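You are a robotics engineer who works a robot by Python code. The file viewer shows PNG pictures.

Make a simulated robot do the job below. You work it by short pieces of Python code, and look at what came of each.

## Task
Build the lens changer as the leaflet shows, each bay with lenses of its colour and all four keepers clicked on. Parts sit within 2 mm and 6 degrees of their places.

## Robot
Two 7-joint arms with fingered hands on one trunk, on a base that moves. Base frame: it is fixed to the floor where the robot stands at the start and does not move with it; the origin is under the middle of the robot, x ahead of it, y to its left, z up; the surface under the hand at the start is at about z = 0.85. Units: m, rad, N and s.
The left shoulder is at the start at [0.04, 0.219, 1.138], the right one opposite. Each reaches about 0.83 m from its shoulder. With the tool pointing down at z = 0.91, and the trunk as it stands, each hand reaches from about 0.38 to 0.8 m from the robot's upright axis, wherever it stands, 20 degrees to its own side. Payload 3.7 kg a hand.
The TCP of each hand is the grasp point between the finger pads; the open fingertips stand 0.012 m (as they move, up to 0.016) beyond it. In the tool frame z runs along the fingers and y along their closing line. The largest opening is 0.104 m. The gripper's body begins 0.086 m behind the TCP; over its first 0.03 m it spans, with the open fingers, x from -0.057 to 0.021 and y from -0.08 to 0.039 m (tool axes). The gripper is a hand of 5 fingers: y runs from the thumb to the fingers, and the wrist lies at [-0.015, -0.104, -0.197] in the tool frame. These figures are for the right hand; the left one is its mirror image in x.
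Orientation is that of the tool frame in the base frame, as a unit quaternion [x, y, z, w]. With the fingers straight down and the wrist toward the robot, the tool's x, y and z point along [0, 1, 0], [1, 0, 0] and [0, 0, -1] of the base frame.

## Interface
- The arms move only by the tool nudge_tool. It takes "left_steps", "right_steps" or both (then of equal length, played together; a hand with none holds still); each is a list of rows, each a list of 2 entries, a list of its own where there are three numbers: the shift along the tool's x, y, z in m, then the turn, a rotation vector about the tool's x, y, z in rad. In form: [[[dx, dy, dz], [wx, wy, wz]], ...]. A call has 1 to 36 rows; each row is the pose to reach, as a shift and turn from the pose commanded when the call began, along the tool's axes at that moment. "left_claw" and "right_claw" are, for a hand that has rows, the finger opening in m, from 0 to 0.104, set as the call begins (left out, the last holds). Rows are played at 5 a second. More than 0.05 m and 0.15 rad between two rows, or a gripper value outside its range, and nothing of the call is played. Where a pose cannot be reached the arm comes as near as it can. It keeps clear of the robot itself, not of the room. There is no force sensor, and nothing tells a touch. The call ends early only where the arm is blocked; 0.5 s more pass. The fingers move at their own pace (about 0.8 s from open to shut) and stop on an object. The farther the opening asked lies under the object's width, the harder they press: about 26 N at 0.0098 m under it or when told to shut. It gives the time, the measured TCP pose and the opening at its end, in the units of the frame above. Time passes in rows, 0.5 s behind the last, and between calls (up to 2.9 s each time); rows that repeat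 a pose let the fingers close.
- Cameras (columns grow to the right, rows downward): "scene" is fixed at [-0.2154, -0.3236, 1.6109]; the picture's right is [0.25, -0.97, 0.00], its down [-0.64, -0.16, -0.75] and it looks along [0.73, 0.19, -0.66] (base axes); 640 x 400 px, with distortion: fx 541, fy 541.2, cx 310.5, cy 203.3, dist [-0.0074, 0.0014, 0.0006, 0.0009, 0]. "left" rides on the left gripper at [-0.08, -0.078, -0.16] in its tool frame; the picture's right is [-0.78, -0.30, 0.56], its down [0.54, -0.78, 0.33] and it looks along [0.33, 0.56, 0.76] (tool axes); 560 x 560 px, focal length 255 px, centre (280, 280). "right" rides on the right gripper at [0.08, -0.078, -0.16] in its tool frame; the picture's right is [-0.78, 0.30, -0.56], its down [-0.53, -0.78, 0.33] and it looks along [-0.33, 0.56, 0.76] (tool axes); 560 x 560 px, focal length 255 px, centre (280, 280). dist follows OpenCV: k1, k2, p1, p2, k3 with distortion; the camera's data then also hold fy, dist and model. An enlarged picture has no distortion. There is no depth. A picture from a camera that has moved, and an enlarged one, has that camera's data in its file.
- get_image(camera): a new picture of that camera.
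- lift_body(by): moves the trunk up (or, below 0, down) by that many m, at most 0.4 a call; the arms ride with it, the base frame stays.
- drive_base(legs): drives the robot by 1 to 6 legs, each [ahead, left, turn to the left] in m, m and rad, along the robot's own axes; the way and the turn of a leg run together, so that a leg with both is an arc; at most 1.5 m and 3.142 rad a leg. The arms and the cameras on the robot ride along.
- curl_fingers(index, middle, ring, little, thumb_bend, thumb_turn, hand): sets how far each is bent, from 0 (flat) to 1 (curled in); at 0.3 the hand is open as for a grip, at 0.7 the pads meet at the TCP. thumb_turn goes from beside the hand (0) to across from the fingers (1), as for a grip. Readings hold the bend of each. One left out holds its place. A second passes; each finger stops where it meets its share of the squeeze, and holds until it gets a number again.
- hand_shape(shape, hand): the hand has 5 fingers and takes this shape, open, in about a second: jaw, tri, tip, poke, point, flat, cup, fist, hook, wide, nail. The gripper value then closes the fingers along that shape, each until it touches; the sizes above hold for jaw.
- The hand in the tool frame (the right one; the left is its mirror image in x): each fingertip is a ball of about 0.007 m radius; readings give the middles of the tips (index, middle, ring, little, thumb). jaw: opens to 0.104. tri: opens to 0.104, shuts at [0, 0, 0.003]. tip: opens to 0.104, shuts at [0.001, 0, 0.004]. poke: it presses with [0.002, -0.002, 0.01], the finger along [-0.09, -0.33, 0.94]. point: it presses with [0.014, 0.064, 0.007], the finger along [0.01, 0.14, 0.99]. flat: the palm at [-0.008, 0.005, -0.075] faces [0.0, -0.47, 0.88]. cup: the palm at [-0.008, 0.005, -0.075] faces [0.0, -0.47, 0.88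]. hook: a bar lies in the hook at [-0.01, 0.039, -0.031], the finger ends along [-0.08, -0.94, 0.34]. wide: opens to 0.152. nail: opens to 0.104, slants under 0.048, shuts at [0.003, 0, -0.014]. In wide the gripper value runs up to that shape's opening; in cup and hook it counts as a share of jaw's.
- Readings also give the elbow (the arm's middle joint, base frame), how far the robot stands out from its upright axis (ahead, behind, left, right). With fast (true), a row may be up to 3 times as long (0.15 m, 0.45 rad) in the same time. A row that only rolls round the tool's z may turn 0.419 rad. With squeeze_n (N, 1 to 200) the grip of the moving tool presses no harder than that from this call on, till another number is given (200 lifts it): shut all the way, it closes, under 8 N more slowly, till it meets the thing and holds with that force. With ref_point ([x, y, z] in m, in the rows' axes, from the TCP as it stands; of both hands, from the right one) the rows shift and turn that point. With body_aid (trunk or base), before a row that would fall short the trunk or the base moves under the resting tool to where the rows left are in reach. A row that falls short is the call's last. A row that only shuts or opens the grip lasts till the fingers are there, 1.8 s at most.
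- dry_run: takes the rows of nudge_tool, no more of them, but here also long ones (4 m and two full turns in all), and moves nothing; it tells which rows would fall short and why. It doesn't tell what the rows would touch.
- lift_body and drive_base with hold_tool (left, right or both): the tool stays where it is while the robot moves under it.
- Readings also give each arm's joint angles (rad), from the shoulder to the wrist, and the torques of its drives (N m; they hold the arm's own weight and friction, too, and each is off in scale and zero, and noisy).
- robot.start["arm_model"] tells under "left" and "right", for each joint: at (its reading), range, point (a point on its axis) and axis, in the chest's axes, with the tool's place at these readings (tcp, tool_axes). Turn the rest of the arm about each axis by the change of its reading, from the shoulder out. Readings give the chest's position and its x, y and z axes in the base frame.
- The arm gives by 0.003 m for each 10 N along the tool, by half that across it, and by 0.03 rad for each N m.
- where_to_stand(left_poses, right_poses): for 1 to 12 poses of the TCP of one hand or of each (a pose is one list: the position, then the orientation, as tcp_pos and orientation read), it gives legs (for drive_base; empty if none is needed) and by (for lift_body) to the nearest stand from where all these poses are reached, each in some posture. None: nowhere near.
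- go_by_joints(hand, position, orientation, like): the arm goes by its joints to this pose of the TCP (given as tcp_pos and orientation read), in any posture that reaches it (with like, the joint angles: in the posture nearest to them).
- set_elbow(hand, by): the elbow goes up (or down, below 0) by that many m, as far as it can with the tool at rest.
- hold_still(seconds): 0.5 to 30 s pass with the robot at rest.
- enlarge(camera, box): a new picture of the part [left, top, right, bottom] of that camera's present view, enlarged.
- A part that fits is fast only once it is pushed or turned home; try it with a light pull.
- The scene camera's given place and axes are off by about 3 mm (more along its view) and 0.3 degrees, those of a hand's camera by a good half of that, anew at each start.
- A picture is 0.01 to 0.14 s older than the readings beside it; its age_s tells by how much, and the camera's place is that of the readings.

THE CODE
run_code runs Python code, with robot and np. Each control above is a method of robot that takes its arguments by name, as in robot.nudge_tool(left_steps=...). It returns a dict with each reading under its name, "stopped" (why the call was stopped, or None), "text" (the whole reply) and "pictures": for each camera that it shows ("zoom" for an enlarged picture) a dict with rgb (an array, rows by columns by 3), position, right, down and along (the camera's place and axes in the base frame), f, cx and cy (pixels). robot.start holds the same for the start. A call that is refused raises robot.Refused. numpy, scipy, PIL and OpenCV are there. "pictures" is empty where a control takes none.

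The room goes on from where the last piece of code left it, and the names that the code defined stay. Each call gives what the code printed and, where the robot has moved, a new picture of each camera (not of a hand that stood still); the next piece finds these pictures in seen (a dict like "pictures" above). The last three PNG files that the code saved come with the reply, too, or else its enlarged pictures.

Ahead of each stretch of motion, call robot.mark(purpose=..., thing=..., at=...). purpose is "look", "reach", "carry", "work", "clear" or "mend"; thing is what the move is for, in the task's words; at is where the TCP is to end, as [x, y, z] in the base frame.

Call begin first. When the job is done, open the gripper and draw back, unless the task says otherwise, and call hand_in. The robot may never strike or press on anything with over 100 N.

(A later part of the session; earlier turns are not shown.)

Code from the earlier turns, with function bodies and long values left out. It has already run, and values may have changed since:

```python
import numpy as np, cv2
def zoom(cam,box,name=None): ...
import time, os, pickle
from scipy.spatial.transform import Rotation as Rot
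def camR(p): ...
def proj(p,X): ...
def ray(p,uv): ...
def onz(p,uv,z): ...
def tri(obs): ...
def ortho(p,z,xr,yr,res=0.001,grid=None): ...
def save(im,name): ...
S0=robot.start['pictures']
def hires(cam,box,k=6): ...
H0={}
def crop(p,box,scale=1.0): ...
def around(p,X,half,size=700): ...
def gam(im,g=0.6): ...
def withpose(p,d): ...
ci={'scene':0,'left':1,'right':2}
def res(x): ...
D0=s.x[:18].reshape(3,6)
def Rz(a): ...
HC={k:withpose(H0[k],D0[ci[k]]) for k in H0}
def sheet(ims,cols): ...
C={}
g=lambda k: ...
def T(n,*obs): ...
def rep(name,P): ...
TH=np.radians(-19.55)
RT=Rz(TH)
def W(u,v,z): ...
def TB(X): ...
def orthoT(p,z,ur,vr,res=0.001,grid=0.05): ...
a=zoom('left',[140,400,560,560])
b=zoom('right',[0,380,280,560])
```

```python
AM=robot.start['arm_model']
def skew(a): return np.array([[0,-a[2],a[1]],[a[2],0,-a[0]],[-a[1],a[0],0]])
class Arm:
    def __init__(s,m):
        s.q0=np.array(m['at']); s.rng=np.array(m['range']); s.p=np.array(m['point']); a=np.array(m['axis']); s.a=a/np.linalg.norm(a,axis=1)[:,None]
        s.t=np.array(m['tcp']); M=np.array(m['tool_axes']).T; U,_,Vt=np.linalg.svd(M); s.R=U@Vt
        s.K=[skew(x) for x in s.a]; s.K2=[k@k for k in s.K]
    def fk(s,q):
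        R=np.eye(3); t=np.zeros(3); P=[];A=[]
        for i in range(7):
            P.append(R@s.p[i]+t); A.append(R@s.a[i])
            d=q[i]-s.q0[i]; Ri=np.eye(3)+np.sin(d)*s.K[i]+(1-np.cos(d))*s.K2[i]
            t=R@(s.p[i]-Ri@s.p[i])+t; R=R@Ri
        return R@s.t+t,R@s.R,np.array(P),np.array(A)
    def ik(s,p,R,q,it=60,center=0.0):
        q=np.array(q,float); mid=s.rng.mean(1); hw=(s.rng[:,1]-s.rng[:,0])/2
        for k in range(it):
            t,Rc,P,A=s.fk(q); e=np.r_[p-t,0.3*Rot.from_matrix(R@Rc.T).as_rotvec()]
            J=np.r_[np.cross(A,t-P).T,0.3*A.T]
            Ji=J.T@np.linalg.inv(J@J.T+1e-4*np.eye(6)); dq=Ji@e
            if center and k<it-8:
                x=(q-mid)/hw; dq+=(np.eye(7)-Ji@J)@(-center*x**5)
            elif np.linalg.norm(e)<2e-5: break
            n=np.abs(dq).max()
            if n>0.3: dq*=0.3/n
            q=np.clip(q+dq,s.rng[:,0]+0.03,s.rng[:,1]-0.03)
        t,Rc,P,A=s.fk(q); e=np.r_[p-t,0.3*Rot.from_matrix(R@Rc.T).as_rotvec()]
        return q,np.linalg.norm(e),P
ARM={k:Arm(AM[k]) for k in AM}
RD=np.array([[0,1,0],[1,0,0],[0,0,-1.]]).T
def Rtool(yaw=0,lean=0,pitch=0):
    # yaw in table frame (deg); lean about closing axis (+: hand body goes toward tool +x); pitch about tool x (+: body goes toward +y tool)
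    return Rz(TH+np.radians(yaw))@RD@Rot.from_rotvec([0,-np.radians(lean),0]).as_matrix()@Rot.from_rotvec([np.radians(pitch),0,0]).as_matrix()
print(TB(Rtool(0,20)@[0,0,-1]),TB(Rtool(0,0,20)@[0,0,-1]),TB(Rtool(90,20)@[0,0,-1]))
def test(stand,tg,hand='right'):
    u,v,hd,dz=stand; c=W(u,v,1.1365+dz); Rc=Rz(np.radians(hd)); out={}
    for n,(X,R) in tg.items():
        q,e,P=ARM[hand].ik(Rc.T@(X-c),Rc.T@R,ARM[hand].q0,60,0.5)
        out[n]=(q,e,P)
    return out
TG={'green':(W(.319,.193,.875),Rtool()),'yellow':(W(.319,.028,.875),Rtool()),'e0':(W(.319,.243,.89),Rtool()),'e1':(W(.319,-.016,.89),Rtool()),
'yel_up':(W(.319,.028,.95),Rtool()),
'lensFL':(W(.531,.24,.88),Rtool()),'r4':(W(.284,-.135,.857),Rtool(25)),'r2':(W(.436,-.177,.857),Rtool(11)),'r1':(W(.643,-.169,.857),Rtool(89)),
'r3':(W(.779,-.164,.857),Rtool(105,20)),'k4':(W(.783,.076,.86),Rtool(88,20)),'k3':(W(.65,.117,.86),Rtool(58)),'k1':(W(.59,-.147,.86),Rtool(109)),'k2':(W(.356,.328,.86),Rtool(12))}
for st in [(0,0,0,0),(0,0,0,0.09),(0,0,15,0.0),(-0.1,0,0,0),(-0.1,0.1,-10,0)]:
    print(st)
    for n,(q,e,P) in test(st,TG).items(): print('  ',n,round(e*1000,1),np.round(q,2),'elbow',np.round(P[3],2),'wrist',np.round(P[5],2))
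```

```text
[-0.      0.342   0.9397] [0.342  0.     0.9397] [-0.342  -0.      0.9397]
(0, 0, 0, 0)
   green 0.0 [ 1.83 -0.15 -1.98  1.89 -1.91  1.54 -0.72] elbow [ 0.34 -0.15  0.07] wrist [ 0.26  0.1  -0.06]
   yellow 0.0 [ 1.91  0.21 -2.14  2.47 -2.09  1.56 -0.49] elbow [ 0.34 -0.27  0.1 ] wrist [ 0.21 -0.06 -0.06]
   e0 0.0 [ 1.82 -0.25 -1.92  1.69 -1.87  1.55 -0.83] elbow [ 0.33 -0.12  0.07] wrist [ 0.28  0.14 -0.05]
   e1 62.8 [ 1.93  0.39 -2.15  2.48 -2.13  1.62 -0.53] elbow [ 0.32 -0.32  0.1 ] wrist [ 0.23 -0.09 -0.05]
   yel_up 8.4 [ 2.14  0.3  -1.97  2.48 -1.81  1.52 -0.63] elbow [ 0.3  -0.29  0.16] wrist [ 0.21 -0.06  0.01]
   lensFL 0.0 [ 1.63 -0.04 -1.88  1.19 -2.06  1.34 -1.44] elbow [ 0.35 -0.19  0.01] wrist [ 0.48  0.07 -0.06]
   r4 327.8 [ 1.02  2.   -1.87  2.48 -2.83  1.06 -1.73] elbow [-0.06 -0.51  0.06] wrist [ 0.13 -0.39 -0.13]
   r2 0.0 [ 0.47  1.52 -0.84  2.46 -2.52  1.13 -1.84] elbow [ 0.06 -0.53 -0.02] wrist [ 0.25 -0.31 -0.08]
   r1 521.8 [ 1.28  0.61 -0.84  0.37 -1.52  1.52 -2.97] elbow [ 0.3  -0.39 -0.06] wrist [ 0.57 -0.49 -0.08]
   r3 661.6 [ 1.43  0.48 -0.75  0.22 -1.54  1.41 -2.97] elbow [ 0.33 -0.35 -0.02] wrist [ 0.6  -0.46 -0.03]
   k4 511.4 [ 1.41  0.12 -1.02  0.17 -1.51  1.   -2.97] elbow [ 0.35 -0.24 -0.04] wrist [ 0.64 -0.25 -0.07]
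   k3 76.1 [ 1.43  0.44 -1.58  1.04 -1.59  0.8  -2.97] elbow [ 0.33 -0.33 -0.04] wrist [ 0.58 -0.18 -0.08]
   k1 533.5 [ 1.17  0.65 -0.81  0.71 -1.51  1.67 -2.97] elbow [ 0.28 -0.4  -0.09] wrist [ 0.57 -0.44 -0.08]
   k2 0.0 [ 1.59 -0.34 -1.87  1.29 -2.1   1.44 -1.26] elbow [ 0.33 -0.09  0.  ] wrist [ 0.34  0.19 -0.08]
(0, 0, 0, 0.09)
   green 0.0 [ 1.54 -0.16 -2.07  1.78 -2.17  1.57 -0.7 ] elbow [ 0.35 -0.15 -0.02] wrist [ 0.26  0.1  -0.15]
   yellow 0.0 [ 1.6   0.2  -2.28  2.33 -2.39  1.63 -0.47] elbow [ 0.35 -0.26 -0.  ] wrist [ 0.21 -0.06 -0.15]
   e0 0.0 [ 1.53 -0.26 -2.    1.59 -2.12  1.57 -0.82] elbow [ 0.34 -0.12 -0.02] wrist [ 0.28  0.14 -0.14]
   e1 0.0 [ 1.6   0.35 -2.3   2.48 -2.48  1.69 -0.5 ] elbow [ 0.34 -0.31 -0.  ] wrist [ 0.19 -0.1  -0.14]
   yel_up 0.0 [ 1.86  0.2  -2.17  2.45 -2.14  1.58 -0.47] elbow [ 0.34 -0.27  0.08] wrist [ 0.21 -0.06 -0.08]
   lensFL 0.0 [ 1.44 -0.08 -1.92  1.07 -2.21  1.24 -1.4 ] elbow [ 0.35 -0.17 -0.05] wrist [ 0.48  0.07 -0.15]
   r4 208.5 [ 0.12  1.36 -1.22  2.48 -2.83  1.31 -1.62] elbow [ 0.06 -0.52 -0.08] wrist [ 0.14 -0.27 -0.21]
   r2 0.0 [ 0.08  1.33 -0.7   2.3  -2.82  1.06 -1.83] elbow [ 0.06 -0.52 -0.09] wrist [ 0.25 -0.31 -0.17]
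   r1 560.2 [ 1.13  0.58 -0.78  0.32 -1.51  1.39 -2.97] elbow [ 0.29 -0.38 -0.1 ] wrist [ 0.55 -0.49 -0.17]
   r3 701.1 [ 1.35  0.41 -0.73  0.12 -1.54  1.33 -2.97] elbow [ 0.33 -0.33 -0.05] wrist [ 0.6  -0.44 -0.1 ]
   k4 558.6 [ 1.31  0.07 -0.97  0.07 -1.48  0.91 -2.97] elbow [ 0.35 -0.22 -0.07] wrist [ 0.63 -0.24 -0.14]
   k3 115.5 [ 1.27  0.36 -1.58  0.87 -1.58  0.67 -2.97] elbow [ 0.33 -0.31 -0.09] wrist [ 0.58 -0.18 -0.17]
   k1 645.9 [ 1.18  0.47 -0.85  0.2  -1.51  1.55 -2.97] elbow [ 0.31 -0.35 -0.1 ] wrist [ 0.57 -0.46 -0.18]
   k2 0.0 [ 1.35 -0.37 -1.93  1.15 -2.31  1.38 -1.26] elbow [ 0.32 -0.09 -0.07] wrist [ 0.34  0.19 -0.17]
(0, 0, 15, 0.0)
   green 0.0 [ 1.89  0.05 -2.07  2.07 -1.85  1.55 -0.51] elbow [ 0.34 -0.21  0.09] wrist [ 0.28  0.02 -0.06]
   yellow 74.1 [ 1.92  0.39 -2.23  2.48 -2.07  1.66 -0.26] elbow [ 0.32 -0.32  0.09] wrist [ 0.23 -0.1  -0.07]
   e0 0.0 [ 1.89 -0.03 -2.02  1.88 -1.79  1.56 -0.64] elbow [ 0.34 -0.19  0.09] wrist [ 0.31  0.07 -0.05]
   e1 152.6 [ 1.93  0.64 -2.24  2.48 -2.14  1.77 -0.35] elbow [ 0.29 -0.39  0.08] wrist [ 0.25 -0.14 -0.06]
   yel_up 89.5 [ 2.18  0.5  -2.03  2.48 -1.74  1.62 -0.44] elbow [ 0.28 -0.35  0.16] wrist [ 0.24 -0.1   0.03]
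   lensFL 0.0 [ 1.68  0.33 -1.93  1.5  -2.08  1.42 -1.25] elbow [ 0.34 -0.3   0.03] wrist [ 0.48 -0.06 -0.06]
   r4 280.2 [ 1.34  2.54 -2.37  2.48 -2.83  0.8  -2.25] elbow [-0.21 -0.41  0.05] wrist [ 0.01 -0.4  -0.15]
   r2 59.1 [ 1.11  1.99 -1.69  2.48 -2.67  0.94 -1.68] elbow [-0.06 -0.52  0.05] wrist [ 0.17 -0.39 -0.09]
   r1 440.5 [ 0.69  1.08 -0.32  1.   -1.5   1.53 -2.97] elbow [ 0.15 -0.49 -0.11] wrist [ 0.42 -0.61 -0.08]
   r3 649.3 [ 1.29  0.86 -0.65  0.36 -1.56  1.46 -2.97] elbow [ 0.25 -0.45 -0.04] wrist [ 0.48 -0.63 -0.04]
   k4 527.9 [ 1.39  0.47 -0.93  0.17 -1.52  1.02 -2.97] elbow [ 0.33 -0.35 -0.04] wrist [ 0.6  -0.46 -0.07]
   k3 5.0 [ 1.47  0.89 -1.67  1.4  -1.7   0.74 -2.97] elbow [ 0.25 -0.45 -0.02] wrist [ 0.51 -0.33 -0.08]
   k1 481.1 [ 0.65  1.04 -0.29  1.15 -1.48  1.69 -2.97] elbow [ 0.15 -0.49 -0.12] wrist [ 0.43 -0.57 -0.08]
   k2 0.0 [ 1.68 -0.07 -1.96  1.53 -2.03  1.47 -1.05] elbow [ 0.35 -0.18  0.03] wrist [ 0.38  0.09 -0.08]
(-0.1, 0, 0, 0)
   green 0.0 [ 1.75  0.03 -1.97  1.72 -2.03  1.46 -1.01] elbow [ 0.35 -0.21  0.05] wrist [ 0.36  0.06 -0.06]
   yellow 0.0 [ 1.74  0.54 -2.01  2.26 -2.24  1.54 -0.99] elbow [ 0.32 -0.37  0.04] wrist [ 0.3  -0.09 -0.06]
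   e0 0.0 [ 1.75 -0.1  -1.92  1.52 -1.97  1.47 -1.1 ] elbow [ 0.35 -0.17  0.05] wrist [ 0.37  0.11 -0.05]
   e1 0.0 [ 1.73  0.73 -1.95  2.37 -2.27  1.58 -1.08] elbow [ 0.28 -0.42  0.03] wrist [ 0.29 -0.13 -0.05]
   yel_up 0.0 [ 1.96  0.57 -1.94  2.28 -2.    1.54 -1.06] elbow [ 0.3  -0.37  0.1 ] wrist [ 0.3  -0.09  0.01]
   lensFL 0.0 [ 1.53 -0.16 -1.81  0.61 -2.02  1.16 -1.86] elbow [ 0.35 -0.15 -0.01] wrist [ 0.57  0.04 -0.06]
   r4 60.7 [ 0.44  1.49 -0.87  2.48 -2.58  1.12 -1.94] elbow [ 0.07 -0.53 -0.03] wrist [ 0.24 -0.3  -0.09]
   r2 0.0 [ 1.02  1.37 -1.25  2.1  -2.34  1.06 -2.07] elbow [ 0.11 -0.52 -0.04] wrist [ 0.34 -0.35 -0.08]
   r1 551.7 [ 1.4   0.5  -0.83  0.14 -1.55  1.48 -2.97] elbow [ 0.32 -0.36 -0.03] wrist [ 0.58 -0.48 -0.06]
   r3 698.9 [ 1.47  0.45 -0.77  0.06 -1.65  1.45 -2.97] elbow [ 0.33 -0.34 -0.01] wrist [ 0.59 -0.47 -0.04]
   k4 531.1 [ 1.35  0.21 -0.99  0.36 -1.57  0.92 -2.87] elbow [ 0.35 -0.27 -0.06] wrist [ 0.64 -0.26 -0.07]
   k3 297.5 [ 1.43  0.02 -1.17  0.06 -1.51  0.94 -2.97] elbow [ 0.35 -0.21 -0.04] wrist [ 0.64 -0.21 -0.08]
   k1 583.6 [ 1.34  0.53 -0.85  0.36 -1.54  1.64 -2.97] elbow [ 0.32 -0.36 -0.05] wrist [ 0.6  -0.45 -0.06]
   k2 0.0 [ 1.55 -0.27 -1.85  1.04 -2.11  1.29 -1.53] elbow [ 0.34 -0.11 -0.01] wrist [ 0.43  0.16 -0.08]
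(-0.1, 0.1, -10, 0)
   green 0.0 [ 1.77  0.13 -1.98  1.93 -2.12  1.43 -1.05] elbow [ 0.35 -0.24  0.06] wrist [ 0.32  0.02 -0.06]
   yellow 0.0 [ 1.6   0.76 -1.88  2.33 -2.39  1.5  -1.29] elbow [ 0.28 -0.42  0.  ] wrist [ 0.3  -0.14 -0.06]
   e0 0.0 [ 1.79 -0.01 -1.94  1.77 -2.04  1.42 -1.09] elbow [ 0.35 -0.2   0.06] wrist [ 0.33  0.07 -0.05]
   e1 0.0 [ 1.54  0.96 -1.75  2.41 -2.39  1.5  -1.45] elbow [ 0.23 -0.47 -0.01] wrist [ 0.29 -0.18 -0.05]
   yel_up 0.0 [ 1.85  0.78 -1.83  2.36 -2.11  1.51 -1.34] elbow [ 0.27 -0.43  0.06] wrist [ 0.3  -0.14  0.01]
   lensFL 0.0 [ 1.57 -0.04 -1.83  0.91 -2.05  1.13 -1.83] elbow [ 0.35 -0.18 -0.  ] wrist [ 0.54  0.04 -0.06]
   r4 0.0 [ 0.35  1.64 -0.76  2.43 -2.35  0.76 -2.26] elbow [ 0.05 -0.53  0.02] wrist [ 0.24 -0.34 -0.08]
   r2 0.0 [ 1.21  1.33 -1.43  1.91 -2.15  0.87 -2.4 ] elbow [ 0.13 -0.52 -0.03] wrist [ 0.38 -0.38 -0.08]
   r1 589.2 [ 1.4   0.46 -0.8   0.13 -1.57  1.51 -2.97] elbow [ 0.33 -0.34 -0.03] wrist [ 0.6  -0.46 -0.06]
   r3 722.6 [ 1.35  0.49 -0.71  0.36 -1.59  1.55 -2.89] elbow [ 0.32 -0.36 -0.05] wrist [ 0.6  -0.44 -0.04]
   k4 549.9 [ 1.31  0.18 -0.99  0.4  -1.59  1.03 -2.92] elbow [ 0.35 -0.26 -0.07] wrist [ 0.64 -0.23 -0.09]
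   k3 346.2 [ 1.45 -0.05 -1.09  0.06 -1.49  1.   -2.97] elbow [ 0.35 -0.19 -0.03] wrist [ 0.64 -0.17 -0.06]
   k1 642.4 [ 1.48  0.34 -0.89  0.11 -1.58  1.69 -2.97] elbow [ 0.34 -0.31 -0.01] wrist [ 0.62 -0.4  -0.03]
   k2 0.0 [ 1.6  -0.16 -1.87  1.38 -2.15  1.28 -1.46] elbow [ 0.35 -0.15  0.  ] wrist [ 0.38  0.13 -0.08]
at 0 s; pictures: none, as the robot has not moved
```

```python
src=r'''
from scipy.ndimage import map_coordinates, gaussian_filter1d
def rect(cx,cy,z,lx,ly):
    a,b=lx/2,ly/2; P=np.array([[cx-a,cy-b,z],[cx+a,cy-b,z],[cx+a,cy+b,z],[cx-a,cy+b,z]])
    return [np.array([P[i],P[(i+1)%4]]) for i in range(4)]
def verts(cx,cy,z0,z1,lx,ly):
    return [np.array([[cx+i*lx/2,cy+j*ly/2,z0],[cx+i*lx/2,cy+j*ly/2,z1]]) for i in(-1,1) for j in(-1,1)]
def boxe(cx,cy,z0,z1,lx,ly,bottom=True):
    return rect(cx,cy,z1,lx,ly)+verts(cx,cy,z0,z1,lx,ly)+(rect(cx,cy,z0,lx,ly) if bottom else [])
def bx(cx,cy,z0,z1,lx,ly): return (np.eye(3),np.array([cx,cy,(z0+z1)/2]),np.array([lx/2,ly/2,(z1-z0)/2]))
def walls(cx,cy,z0,z1,lx,ly,t):
    return [bx(cx+s*(lx-t)/2,cy,z0,z1,t,ly) for s in(-1,1)]+[bx(cx,cy+s*(ly-t)/2,z0,z1,lx,t) for s in(-1,1)]
def place(m,R,t):
    S,B=m
    return (np.asarray(S).reshape(-1,2,3)@R.T+t,[(R@b[0],R@b[1]+t,b[2]) for b in B])
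def join(*ms):
    return (np.concatenate([np.asarray(m[0]).reshape(-1,2,3) for m in ms]),sum([list(m[1]) for m in ms],[]))
def occ(m): return (np.zeros((0,2,3)),m[1])
def visible(o,P,B,eps=0.00012):
    vis=np.ones(len(P),bool); D=P-o
    for R,c,h in B:
        oo=(o-c)@R; d=D@R; h=np.maximum(h-eps,1e-5)
        with np.errstate(divide='ignore',invalid='ignore'):
            t1=(-h-oo)/d; t2=(h-oo)/d
        tn=np.minimum(t1,t2).max(1); tf=np.maximum(t1,t2).min(1)
        vis&=~((tn<tf)&(tn<1)&(tf>0))
    return vis
def samples(p,m,step=8,trim=True):
    S,B=m; uv=proj(p,S); L=np.linalg.norm(uv[:,1]-uv[:,0],axis=1); dep=((S-p['position'])@p['along']).min(1)
    I=[];Tt=[]
    for i in range(len(S)):
        if dep[i]<0.02: continue
        n=int(min(400,max(1,L[i]//step))); t=(np.arange(n)+0.5)/n
        if trim and n>3: t=t[(t*L[i]>4)&((1-t)*L[i]>4)]
        I+=[i]*len(t); Tt+=list(t)
    I=np.array(I,int);Tt=np.array(Tt)
    if len(I)==0: return I,Tt
    P=S[I,0]+(S[I,1]-S[I,0])*Tt[:,None]; q=proj(p,P); h,w=p['rgb'].shape[:2]
    ok=(q[:,0]>6)&(q[:,0]<w-6)&(q[:,1]>6)&(q[:,1]<h-6)
    ok[ok]&=visible(p['position'],P[ok],B)
    if p.get('mask') is not None:
        ok[ok]&=~p['mask'][q[ok,1].astype(int),q[ok,0].astype(int)]
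    return I[ok],Tt[ok]
_G={}
def gimg(p):
    k=id(p['rgb'])
    if k not in _G or _G[k][0] is not p['rgb']:
        if len(_G)>12: _G.clear()
        _G[k]=(p['rgb'],(255*(p['rgb']/255.)**0.7).astype(np.float32))
    return _G[k][1]
def search(p,m,I,Tt,r,thr=1.5):
    S=m[0]; P=S[I,0]+(S[I,1]-S[I,0])*Tt[:,None]; q=proj(p,P)
    d=proj(p,S[I,1])-proj(p,S[I,0]); d/=np.linalg.norm(d,axis=1)[:,None]+1e-9; n=np.c_[-d[:,1],d[:,0]]
    s=np.arange(-r-3,r+3.01,0.5); im=gimg(p); prof=0
    for a in(-2,0,2):
        X=(q[:,None,:]+n[:,None,:]*s[None,:,None]+a*d[:,None,:]-0.5).astype(np.float32)
        prof=prof+cv2.remap(im,X[...,0],X[...,1],cv2.INTER_LINEAR,borderMode=cv2.BORDER_REPLICATE)/3
    g=np.linalg.norm(gaussian_filter1d(prof,1.6,axis=1,order=1),axis=2)*2/1.732
    pk=np.zeros_like(g,bool); pk[:,1:-1]=(g[:,1:-1]>=g[:,:-2])&(g[:,1:-1]>g[:,2:]); pk&=(np.abs(s)<=r)[None]
    sc=np.where(pk,np.sqrt(g)*np.exp(-0.5*(s/(0.9*r))**2)[None],0); j=sc.argmax(1).clip(1,len(s)-2); k=np.arange(len(j))
    a,b,c=g[k,j-1],g[k,j],g[k,j+1]; off=s[j]+0.5*0.5*(a-c)/np.minimum(a-2*b+c,-1e-6)
    ok=(sc[k,j]>0)&(b>thr)
    return ok,q+n*off[:,None],n,np.minimum(b/8,1)**0.5
def efit(build,x0,sig,pics,radii=(12,8,5,3,3),step=8,prior=None,camf=None,verbose=True,k=0.25):
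    # build(x)->model ; camf(x,i,p)->corrected camera
    x=np.array(x0,float); sig=np.array(sig,float); free=sig>0; pr=np.array(x0 if prior is None else prior,float)
    cf=camf or (lambda x,i,p:p)
    for r in radii:
        m=build(x); O=[]
        for i,p in enumerate(pics):
            pp=cf(x,i,p); I,Tt=samples(pp,m,step)
            if len(I)==0: O.append(None); continue
            ok,q,n,w=search(pp,m,I,Tt,r); O.append((I[ok],Tt[ok],q[ok],n[ok],w[ok],len(I)))
        def rs(x):
            S=build(x)[0]; out=[]
            for i,(p,o) in enumerate(zip(pics,O)):
                if o is None: continue
                I,Tt,q,n,w,_=o; out.append(((proj(cf(x,i,p),S[I,0]+(S[I,1]-S[I,0])*Tt[:,None])-q)*n).sum(1))
            return np.concatenate(out)
        w0=np.concatenate([o[4] for o in O if o is not None]); c=max(0.8,r/3.5)
        e=rs(x); idx=np.where(free)[0]; J=np.zeros((len(e),len(idx)))
        for a,j in enumerate(idx):
            y=x.copy(); y[j]+=1e-5; J[:,a]=(rs(y)-e)/1e-5
        dx=np.zeros(len(idx))
        for it in range(8):
            ee=e+J@dx; w=k*w0**2/(1+(ee/c)**2)**1.5/c**2
            A=J.T@(J*w[:,None])+np.diag(1/sig[idx]**2); dx=np.linalg.solve(A,-J.T@(w*e)-(x-pr)[idx]/sig[idx]**2)
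        x[idx]+=dx
    e=rs(x); sd=np.zeros(len(x)); sd[idx]=np.sqrt(np.diag(np.linalg.inv(A)))
    if verbose: print('  fit: n',[(len(o[0]),o[5]) if o else 0 for o in O],'med|e| %.2f px, inl %.2f'%(np.median(np.abs(e)),np.mean(np.abs(e)<1.5)))
    return x,sd
def draw(p,m,g=0.7,col=(255,0,255),im=None,step=5):
    im=gam(p['rgb'],g).copy() if im is None else im
    I,Tt=samples(p,m,step,False); S=m[0]
    if len(I):
        for u,v in proj(p,S[I,0]+(S[I,1]-S[I,0])*Tt[:,None])-0.5: cv2.circle(im,(int(round(u*16)),int(round(v*16))),10,col,-1,cv2.LINE_AA,4)
    return im
'''
exec(src); open('fitlib.py','w').write(src)
BN=['u','v','z','yaw','vg','vr','vb','vy','w0','pitch','len','rimh','ve0','ve1','elen','ew','eh','wall','lab_u','lab_l','lab_w0','pl','pw0','pw1','ph','ewall']
B0=dict(u=.319,v=.114,z=.860,yaw=0,vg=.0788,vr=.0295,vb=-.0255,vy=-.086,w0=.0155,pitch=.0112,len=.0532,rimh=.006,ve0=.1295,ve1=-.1295,elen=.0525,ew=.015,eh=.016,wall=.004,lab_u=-.036,lab_l=.012,lab_w0=.0064,pl=.096,pw0=.157,pw1=-.157,ph=.0143,ewall=.003)
NS={'vg':3,'vr':1,'vb':4,'vy':2}
def base_local(d,inner=False):
    S=[];B=[]
    for k,n in NS.items():
        w=d['w0']+n*d['pitch']; S+=rect(0,d[k],d['rimh'],d['len'],w); B+=walls(0,d[k],0,d['rimh'],d['len'],w,d['wall'])
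        if inner: S+=rect(0,d[k],d['rimh']-0.001,d['len']-2*d['wall'],w-2*d['wall'])
        S+=rect(d['lab_u'],d[k],0.0002,d['lab_l'],d['lab_w0']+n*d['pitch'])
    for k in('ve0','ve1'):
        S+=boxe(0,d[k],0,d['eh'],d['elen'],d['ew']); B+=walls(0,d[k],0,d['eh'],d['elen'],d['ew'],d['ewall'])
    c=(d['pw0']+d['pw1'])/2; w=d['pw0']-d['pw1']
    S+=boxe(0,c,-d['ph'],0,d['pl'],w); B+=[bx(0,c,-d['ph'],0,d['pl'],w)]
    return np.array(S),B
def base_m(d): return place(base_local(d),Rz(TH+d['yaw']),W(d['u'],d['v'],d['z']))
m=base_m(B0)
save(draw(crop(HC['left'],[200,1950,1830,2800],0.75),m),'a.png'); save(draw(crop(HC['scene'],[0,480,1200,1200],1),m),'b.png')
```

```text
at 0 s; pictures: a.png, b.png
```

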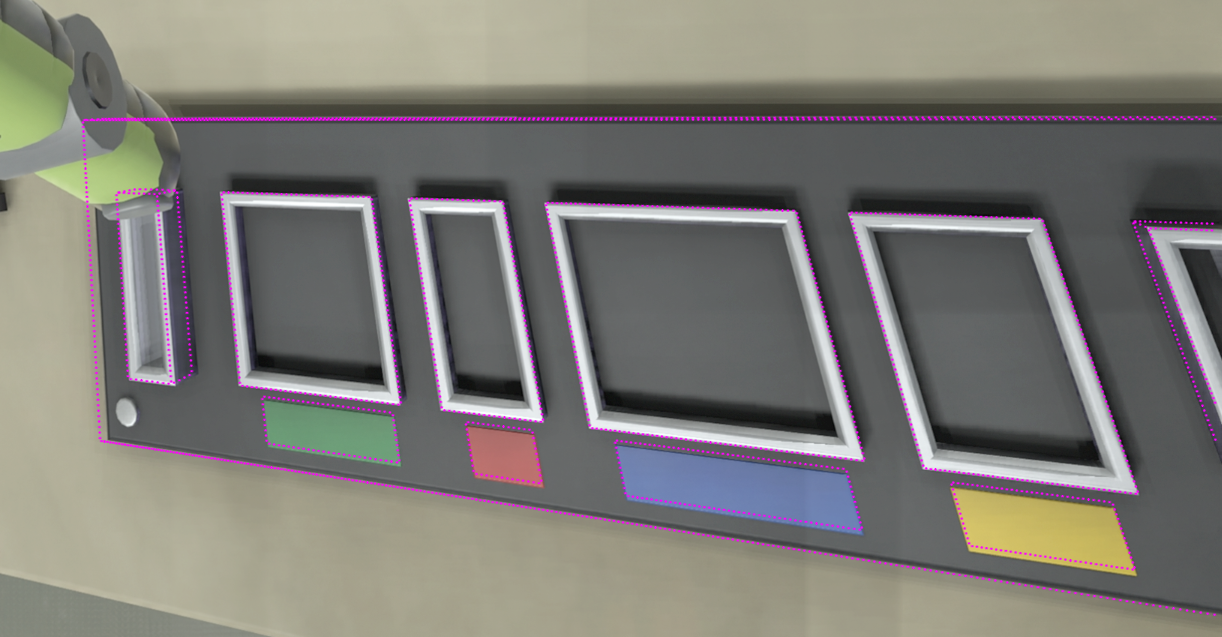

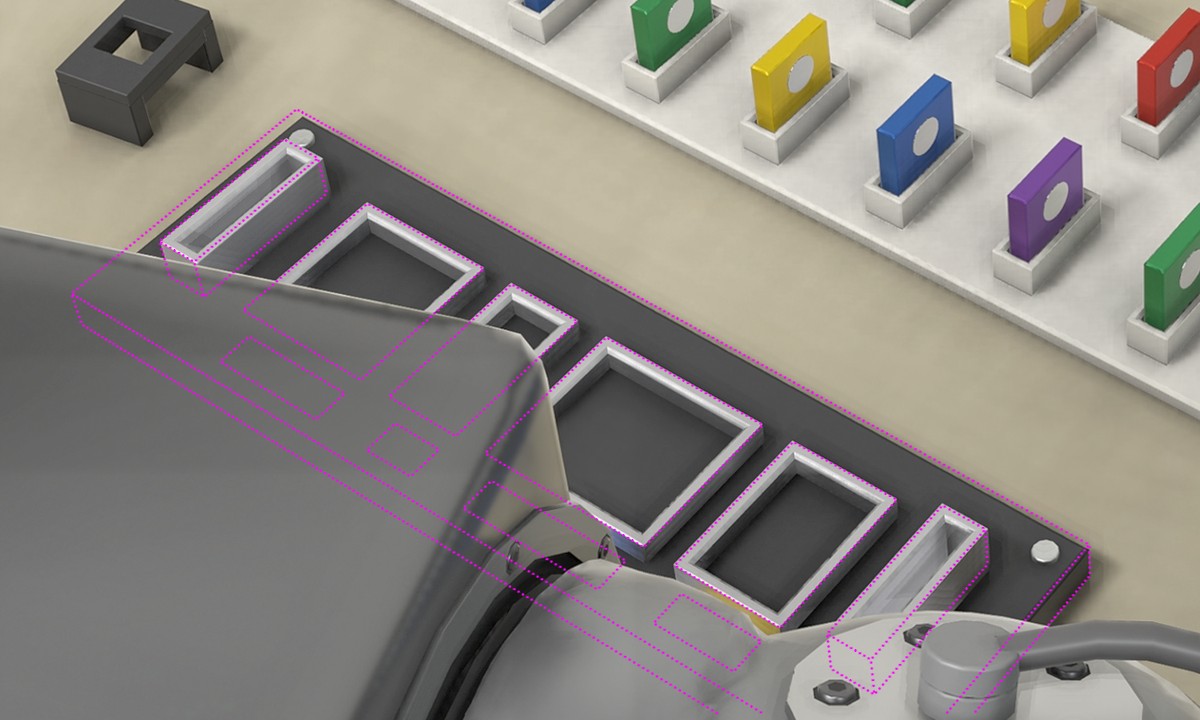

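```python
G=dict(zt=.8457,
 ll=.030,lt=.0064,lh=.034,lr=.0068,lc=.019,   # lens
 el=.044,et=.0064,ehh=.050,er=.0035,ec=.025,  # end plate
 tz=.8497,tu=.4955,tv=.1127,tyaw=0,tl=.1255,tw=.403,sl=.038,sw=.0145,sh=.010,rowu=.0351,lp=.0504,lz=.8525,ev=.180,esl=.052,esh=.014,
 rl=.044,rw0=.0064,rh=.020,slotl=.0318,slotw=.0089,
 kl=.044,kw0=.0060,kh=.023,kleg=.006,kgap=.0145,kwl=.0155,kww0=-.003)
def circ(y,zc,r,n=12):
    a=np.arange(n+1)*2*np.pi/n; r=r*1.017; P=np.c_[r*np.cos(a),np.full(n+1,y),zc+r*np.sin(a)]
    return [np.array([P[i],P[i+1]]) for i in range(n)]
def lens_l(g=None):
    g=g or G
    return np.array(boxe(0,0,0,g['lh'],g['ll'],g['lt'])+circ(g['lt']/2+2e-4,g['lc'],g['lr'])+circ(-g['lt']/2-2e-4,g['lc'],g['lr'])),[bx(0,0,0,g['lh'],g['ll'],g['lt'])]
def plate_l(g=None):
    g=g or G
    return np.array(boxe(0,0,0,g['ehh'],g['el'],g['et'])+circ(g['et']/2+2e-4,g['ec'],g['er'])+circ(-g['et']/2-2e-4,g['ec'],g['er'])),[bx(0,0,0,g['ehh'],g['el'],g['et'])]
PITCH=.0112
def rack_l(n,g=None,slots=True):
    g=g or G; w=g['rw0']+n*PITCH; S=boxe(0,0,0,g['rh'],g['rl'],w)
    if slots:
        for i in range(n): S+=rect(0,(i-(n-1)/2)*PITCH,g['rh'],g['slotl'],g['slotw'])
    return np.array(S),[bx(0,0,0,g['rh'],g['rl'],w)]
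def keep_l(n,g=None):
    g=g or G; w=g['kw0']+n*PITCH; L=g['kl']; t=g['kleg']; h=g['kh']; gp=g['kgap']
    S=rect(0,0,h,L,w)+rect(0,0,h,g['kwl'],g['kww0']+n*PITCH)+verts(0,0,0,h,L,w)+verts(0,0,0,gp,L-2*t,w)
    for s in(-1,1):
        S+=rect(s*(L-t)/2,0,0,t,w); S+=[np.array([[-L/2+t,s*w/2,gp],[L/2-t,s*w/2,gp]])]
    ww=g['kww0']+n*PITCH; wl=g['kwl']
    B=[bx(s*(L-t)/2,0,0,gp,t,w) for s in(-1,1)]+[bx(s*(L+wl)/4,0,gp,h,(L-wl)/2,w) for s in(-1,1)]+[bx(0,s*(w+ww)/4,gp,h,wl,(w-ww)/2) for s in(-1,1)]
    return np.array(S),B
COL={(1,0):'blue',(1,1):'purple',(1,2):'green',(1,3):'yellow',(1,4):'red',(1,5):'blue',(0,0):'blue',(0,1):'green',(0,2):'yellow',(0,3):'blue',(0,4):'purple',(0,5):'green'}
def sock_xy(k,g=None):
    g=g or G
    if k=='grey': return 0,g['ev']
    if k=='orange': return 0,-g['ev']
    return (2*k[0]-1)*g['rowu'],(2.5-k[1])*g['lp']
def tray_m(g=None,present=None,off=None):
    g=g or G; present=list(COL)+['grey','orange'] if present is None else present
    S=boxe(0,0,g['zt'],g['tz'],g['tl'],g['tw']); B=[bx(0,0,g['zt'],g['tz'],g['tl'],g['tw'])]; ms=[]
    for k in list(COL)+['grey','orange']:
        x,y=sock_xy(k,g); e=isinstance(k,str); l,h=(g['esl'],g['esh']) if e else (g['sl'],g['sh'])
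        S+=boxe(x,y,g['tz'],g['tz']+h,l,g['sw']); B+=walls(x,y,g['tz'],g['tz']+h,l,g['sw'],0.0025)
        if k in present: ms.append(place(plate_l(g) if e else lens_l(g),np.eye(3),np.array([x,y,g['lz']])))
    return place(join((np.array(S),B),*ms),Rz(TH+g['tyaw']),W(g['tu'],g['tv'],0))
LO={'r2':[.3515,-.3126,-8.2],'r1':[.5496,-.3744,70.4],'k3':[.6514,-.107,38.1],'k4':[.7638,-.1899,67.7],'k1':[.5066,-.3359,89.1]}
def part_l(n,g=None): return (rack_l if n[0]=='r' else keep_l)(int(n[1]),g)
def loose_m(n,x,g=None): return place(part_l(n,g),Rz(np.radians(x[2])),np.array([x[0],x[1],(g or G)['zt']]))
# first guesses of the other three
a=onz(C['k2','scene'],np.array([(226,81),(364,128),(203,298),(61,246)]),0.8688);print(a,a.mean(0),np.degrees(np.arctan2(*(a[0]-a[3])[1::-1])))
LO['k2']=[a[:,0].mean(),a[:,1].mean(),np.degrees(np.arctan2(*(a[0]-a[3]+a[1]-a[2])[1::-1]))]
a=onz(C['r3','left'],np.array([(12,240),(183,348)]),0.8657); d=a[0]-a[1]; print(a,np.linalg.norm(d)); d/=np.linalg.norm(d)
c=a.mean(0)+0.022*np.array([d[1],-d[0],0]); LO['r3']=[c[0],c[1],np.degrees(np.arctan2(d[1],d[0]))+90]
print(LO)
m=join(tray_m(),*[loose_m(n,LO[n]) for n in LO])
save(draw(crop(HC['scene'],[300,150,1600,1000],1),m),'a.png'); save(draw(crop(HC['scene'],[1000,0,2160,1200],1),m),'b.png'); save(draw(crop(HC['right'],[0,150,1200,1700],0.75),m),'c.png')
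```

```text
[[0.469  0.2038 0.8688]
 [0.4641 0.1757 0.8688]
 [0.4206 0.1827 0.8688]
 [0.4259 0.2113 0.8688]] [0.4449 0.1934 0.8688] -9.860559137638068
[[ 0.703  -0.3942  0.8657]
 [ 0.6635 -0.39    0.8657]] 0.03972928894357265
{'r2': [0.3515, -0.3126, -8.2], 'r1': [0.5496, -0.3744, 70.4], 'k3': [0.6514, -0.107, 38.1], 'k4': [0.7638, -0.1899, 67.7], 'k1': [0.5066, -0.3359, 89.1], 'k2': [np.float64(0.4449033254327186), np.float64(0.19337007499529166), np.float64(-9.502314021181858)], 'r3': [np.float64(0.6809471501783166), np.float64(-0.41398528448744265), np.float64(83.9409231523125)]}
at 0 s; pictures: a.png, b.png, c.png
```

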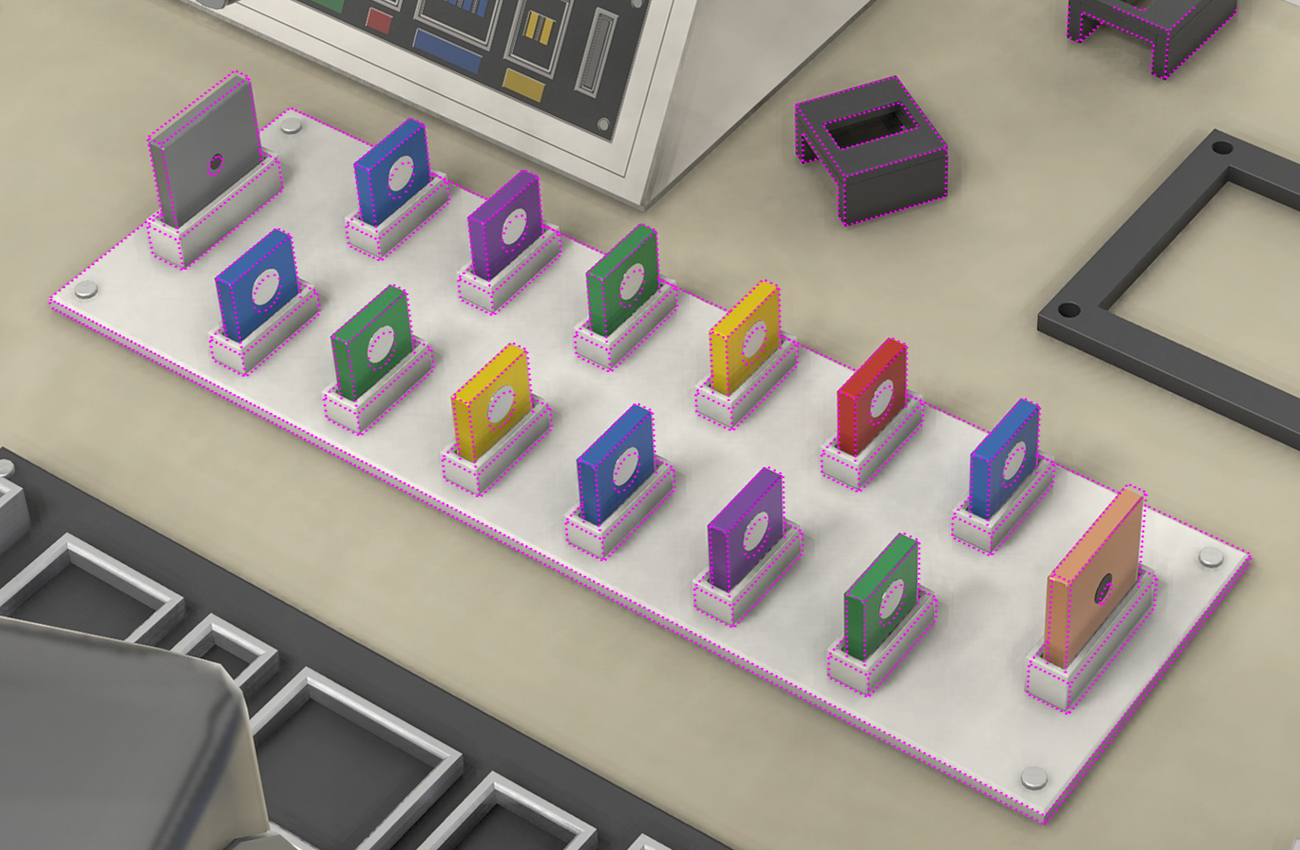

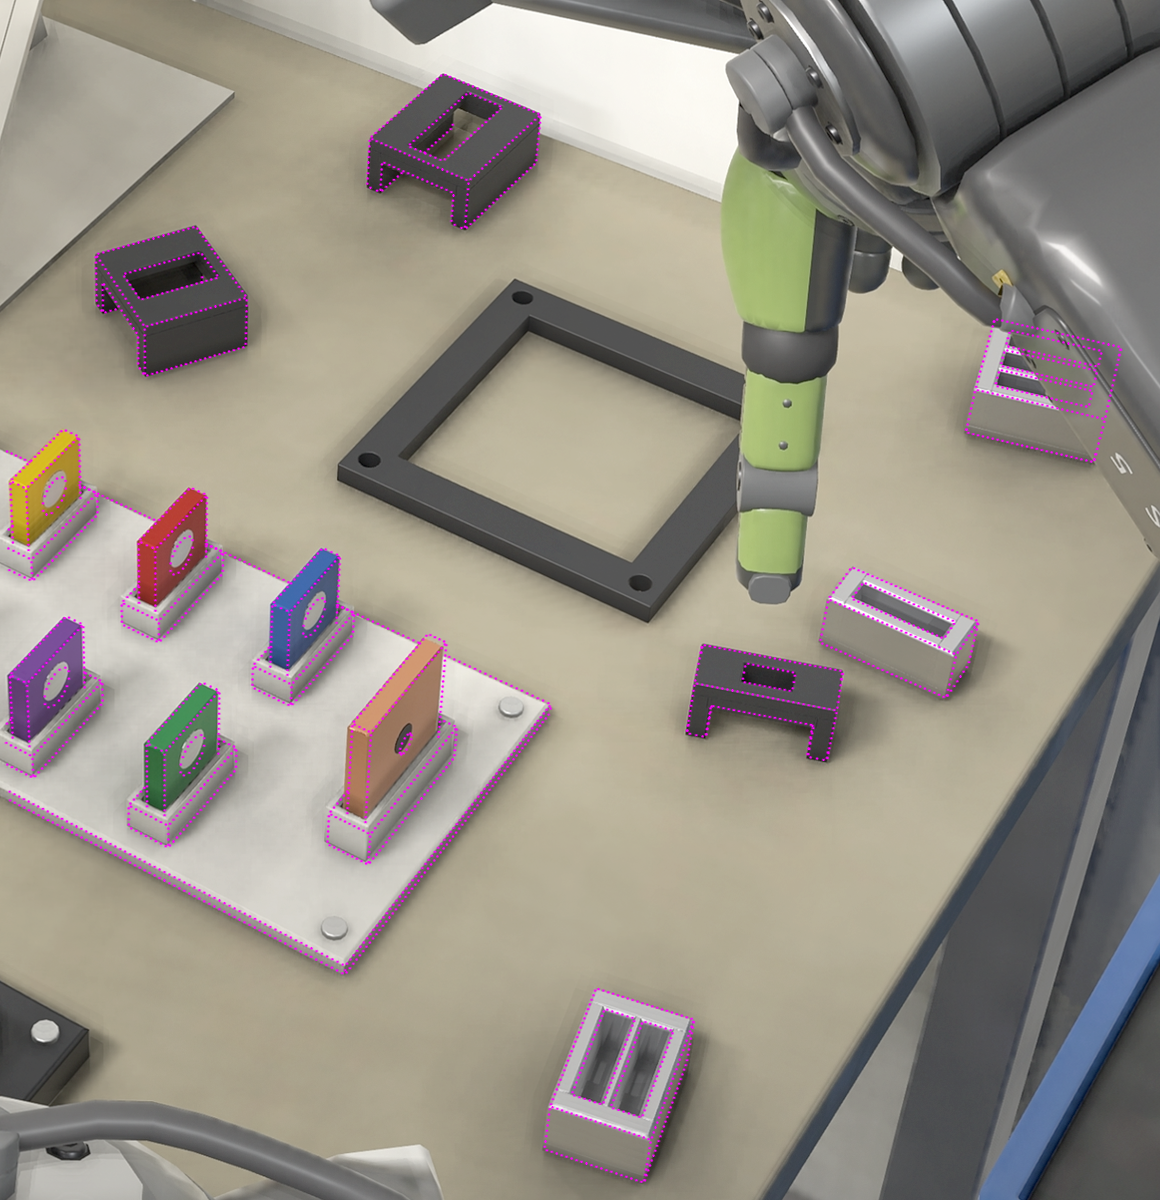

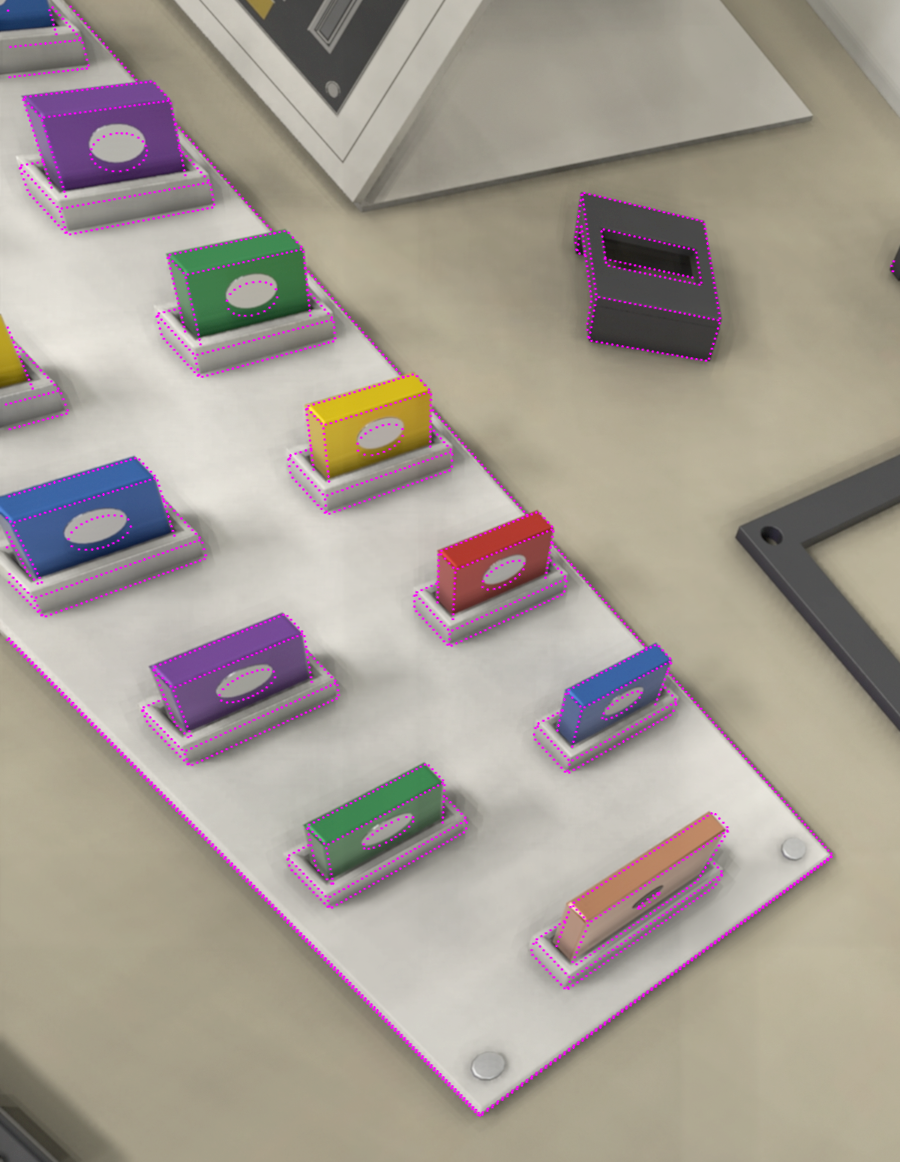

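```python
def polymask(p,polys):
    m=np.zeros(p['rgb'].shape[:2],np.uint8)
    for P in polys: cv2.fillPoly(m,[np.array(P,np.int32)],1)
    return m>0
H0['scene']['mask']=polymask(H0['scene'],[[(0,700),(525,805),(555,860),(578,975),(640,1035),(790,1105),(940,1083),(1300,1120),(1300,1230),(0,1230)],[(1960,280),(2160,280),(2160,520),(2100,450),(2010,340)]])
H0['left']['mask']=polymask(H0['left'],[[(0,1500),(400,2030),(450,2150),(440,2250),(320,2260),(0,2150)]])
H0['right']['mask']=np.zeros(H0['right']['rgb'].shape[:2],bool)
q=C['r3','right']; 
def c2h(q,p,uv): return (np.array(uv,float)-[q['cx'],q['cy']])*p['f']/q['f']+[p['cx'],p['cy']]
H0['right']['mask']=polymask(H0['right'],[c2h(q,H0['right'],[(110,500),(120,370),(290,235),(350,240),(470,140),(520,140),(520,520)])])
G['lc']=.0205; G['ehh']=.048; G['ec']=.0245;G['tz']=.8502;G['sw']=.0135
B0.update(ve0=.1285,ew=.0155,pw0=.155,pw1=-.156,lab_u=-.0367)
GK=[k for k in G if k not in('lz',)]; BK=[k for k in BN if k not in('wall','ewall','ph')]; LK=list(LO)
def unpack(x):
    g=dict(G); g.update(zip(GK,x[18:18+len(GK)])); o=18+len(GK)
    b=dict(B0); b.update(zip(BK,x[o:o+len(BK)])); o+=len(BK); b['ph']=b['z']-g['zt']
    lo={k:[x[o+3*i],x[o+3*i+1],np.degrees(x[o+3*i+2])] for i,k in enumerate(LK)}
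    return g,b,lo
def bld(x):
    g,b,lo=unpack(x); return join(tray_m(g),base_m(b),*[loose_m(n,lo[n],g) for n in lo])
x0=np.r_[D0.ravel(),[G[k] for k in GK],[B0[k] for k in BK],np.array([[LO[k][0],LO[k][1],np.radians(LO[k][2])] for k in LK]).ravel()]
sig=np.r_[[.003]*3+[.005]*3,([.0015]*3+[.003]*3)*2,[.003]*(len(GK)+len(BK)),[.003,.003,.05]*len(LK)]
pr=x0.copy(); pr[:18]=0
pics=[H0['scene'],H0['left'],H0['right']]
t0=time.time()
x1,sd=efit(bld,x0,sig,pics,(8,6,4,3,3),10,pr,lambda x,i,p:withpose(p,x[6*i:6*i+6]))
print(time.time()-t0)
g,b,lo=unpack(x1); D1=x1[:18].reshape(3,6); print(D1)
print({k:round(g[k]*1000,2) for k in g}); print({k:round(b[k]*1000,2) for k in b}); print({k:np.round(lo[k],4) for k in lo})
HC={k:withpose(H0[k],D1[ci[k]]) for k in H0}; m=bld(x1)
save(draw(crop(HC['left'],[100,1050,1830,2800],0.75),m),'a.png'); save(draw(crop(HC['scene'],[1000,0,2160,1200],1),m),'b.png')
```

```text
fit: n [(2504, 2545), (3730, 3766), (2506, 2595)] med|e| 0.32 px, inl 0.90
10.846176624298096
[[-0.0025 -0.0014  0.0004  0.0044  0.0016  0.0015]
 [-0.0012 -0.0012  0.0014 -0.      0.0001  0.0024]
 [ 0.001   0.0012 -0.0005 -0.0017 -0.0014 -0.0029]]
{'zt': np.float64(845.61), 'll': np.float64(29.99), 'lt': np.float64(7.05), 'lh': np.float64(33.78), 'lr': np.float64(6.75), 'lc': np.float64(22.17), 'el': np.float64(44.14), 'et': np.float64(7.05), 'ehh': np.float64(48.1), 'er': np.float64(3.02), 'ec': np.float64(27.52), 'tz': np.float64(849.73), 'tu': np.float64(495.65), 'tv': np.float64(113.33), 'tyaw': np.float64(-0.59), 'tl': np.float64(125.31), 'tw': np.float64(403.81), 'sl': np.float64(37.79), 'sw': np.float64(14.33), 'sh': np.float64(12.18), 'rowu': np.float64(35.38), 'lp': np.float64(50.46), 'lz': 852.5, 'ev': np.float64(179.65), 'esl': np.float64(52.0), 'esh': np.float64(16.22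), 'rl': np.float64(43.92), 'rw0': np.float64(6.83), 'rh': np.float64(19.89), 'slotl': np.float64(31.62), 'slotw': np.float64(7.88), 'kl': np.float64(44.23), 'kw0': np.float64(6.68), 'kh': np.float64(23.44), 'kleg': np.float64(6.16), 'kgap': np.float64(14.08), 'kwl': np.float64(16.28), 'kww0': np.float64(-2.64)}
{'u': np.float64(318.97), 'v': np.float64(114.26), 'z': np.float64(857.64), 'yaw': np.float64(-0.55), 'vg': np.float64(78.94), 'vr': np.float64(29.47), 'vb': np.float64(-25.58), 'vy': np.float64(-86.14), 'w0': np.float64(16.02), 'pitch': np.float64(11.11), 'len': np.float64(53.39), 'rimh': np.float64(9.04), 've0': np.float64(128.53), 've1': np.float64(-130.08), 'elen': np.float64(53.33), 'ew': np.float64(15.95), 'eh': np.float64(18.98), 'wall': 4.0, 'lab_u': np.float64(-37.77), 'lab_l': np.float64(11.95), 'lab_w0': np.float64(7.18), 'pl': np.float64(96.89), 'pw0': np.float64(155.48), 'pw1': np.float64(-155.56), 'ph': np.float64(12.03), 'ewall': 3.0}
{'r2': array([ 0.352 , -0.3127, -8.2738]), 'r1': array([ 0.55  , -0.3747, 68.6485]), 'k3': array([ 0.6521, -0.1069, 38.63  ]), 'k4': array([ 0.7642, -0.1898, 68.1572]), 'k1': array([ 0.5067, -0.336 , 88.9998]), 'k2': array([ 0.4452,  0.1943, -9.9184]), 'r3': array([ 0.6813, -0.4141, 82.8505])}
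at 0 s; pictures: a.png, b.png
```

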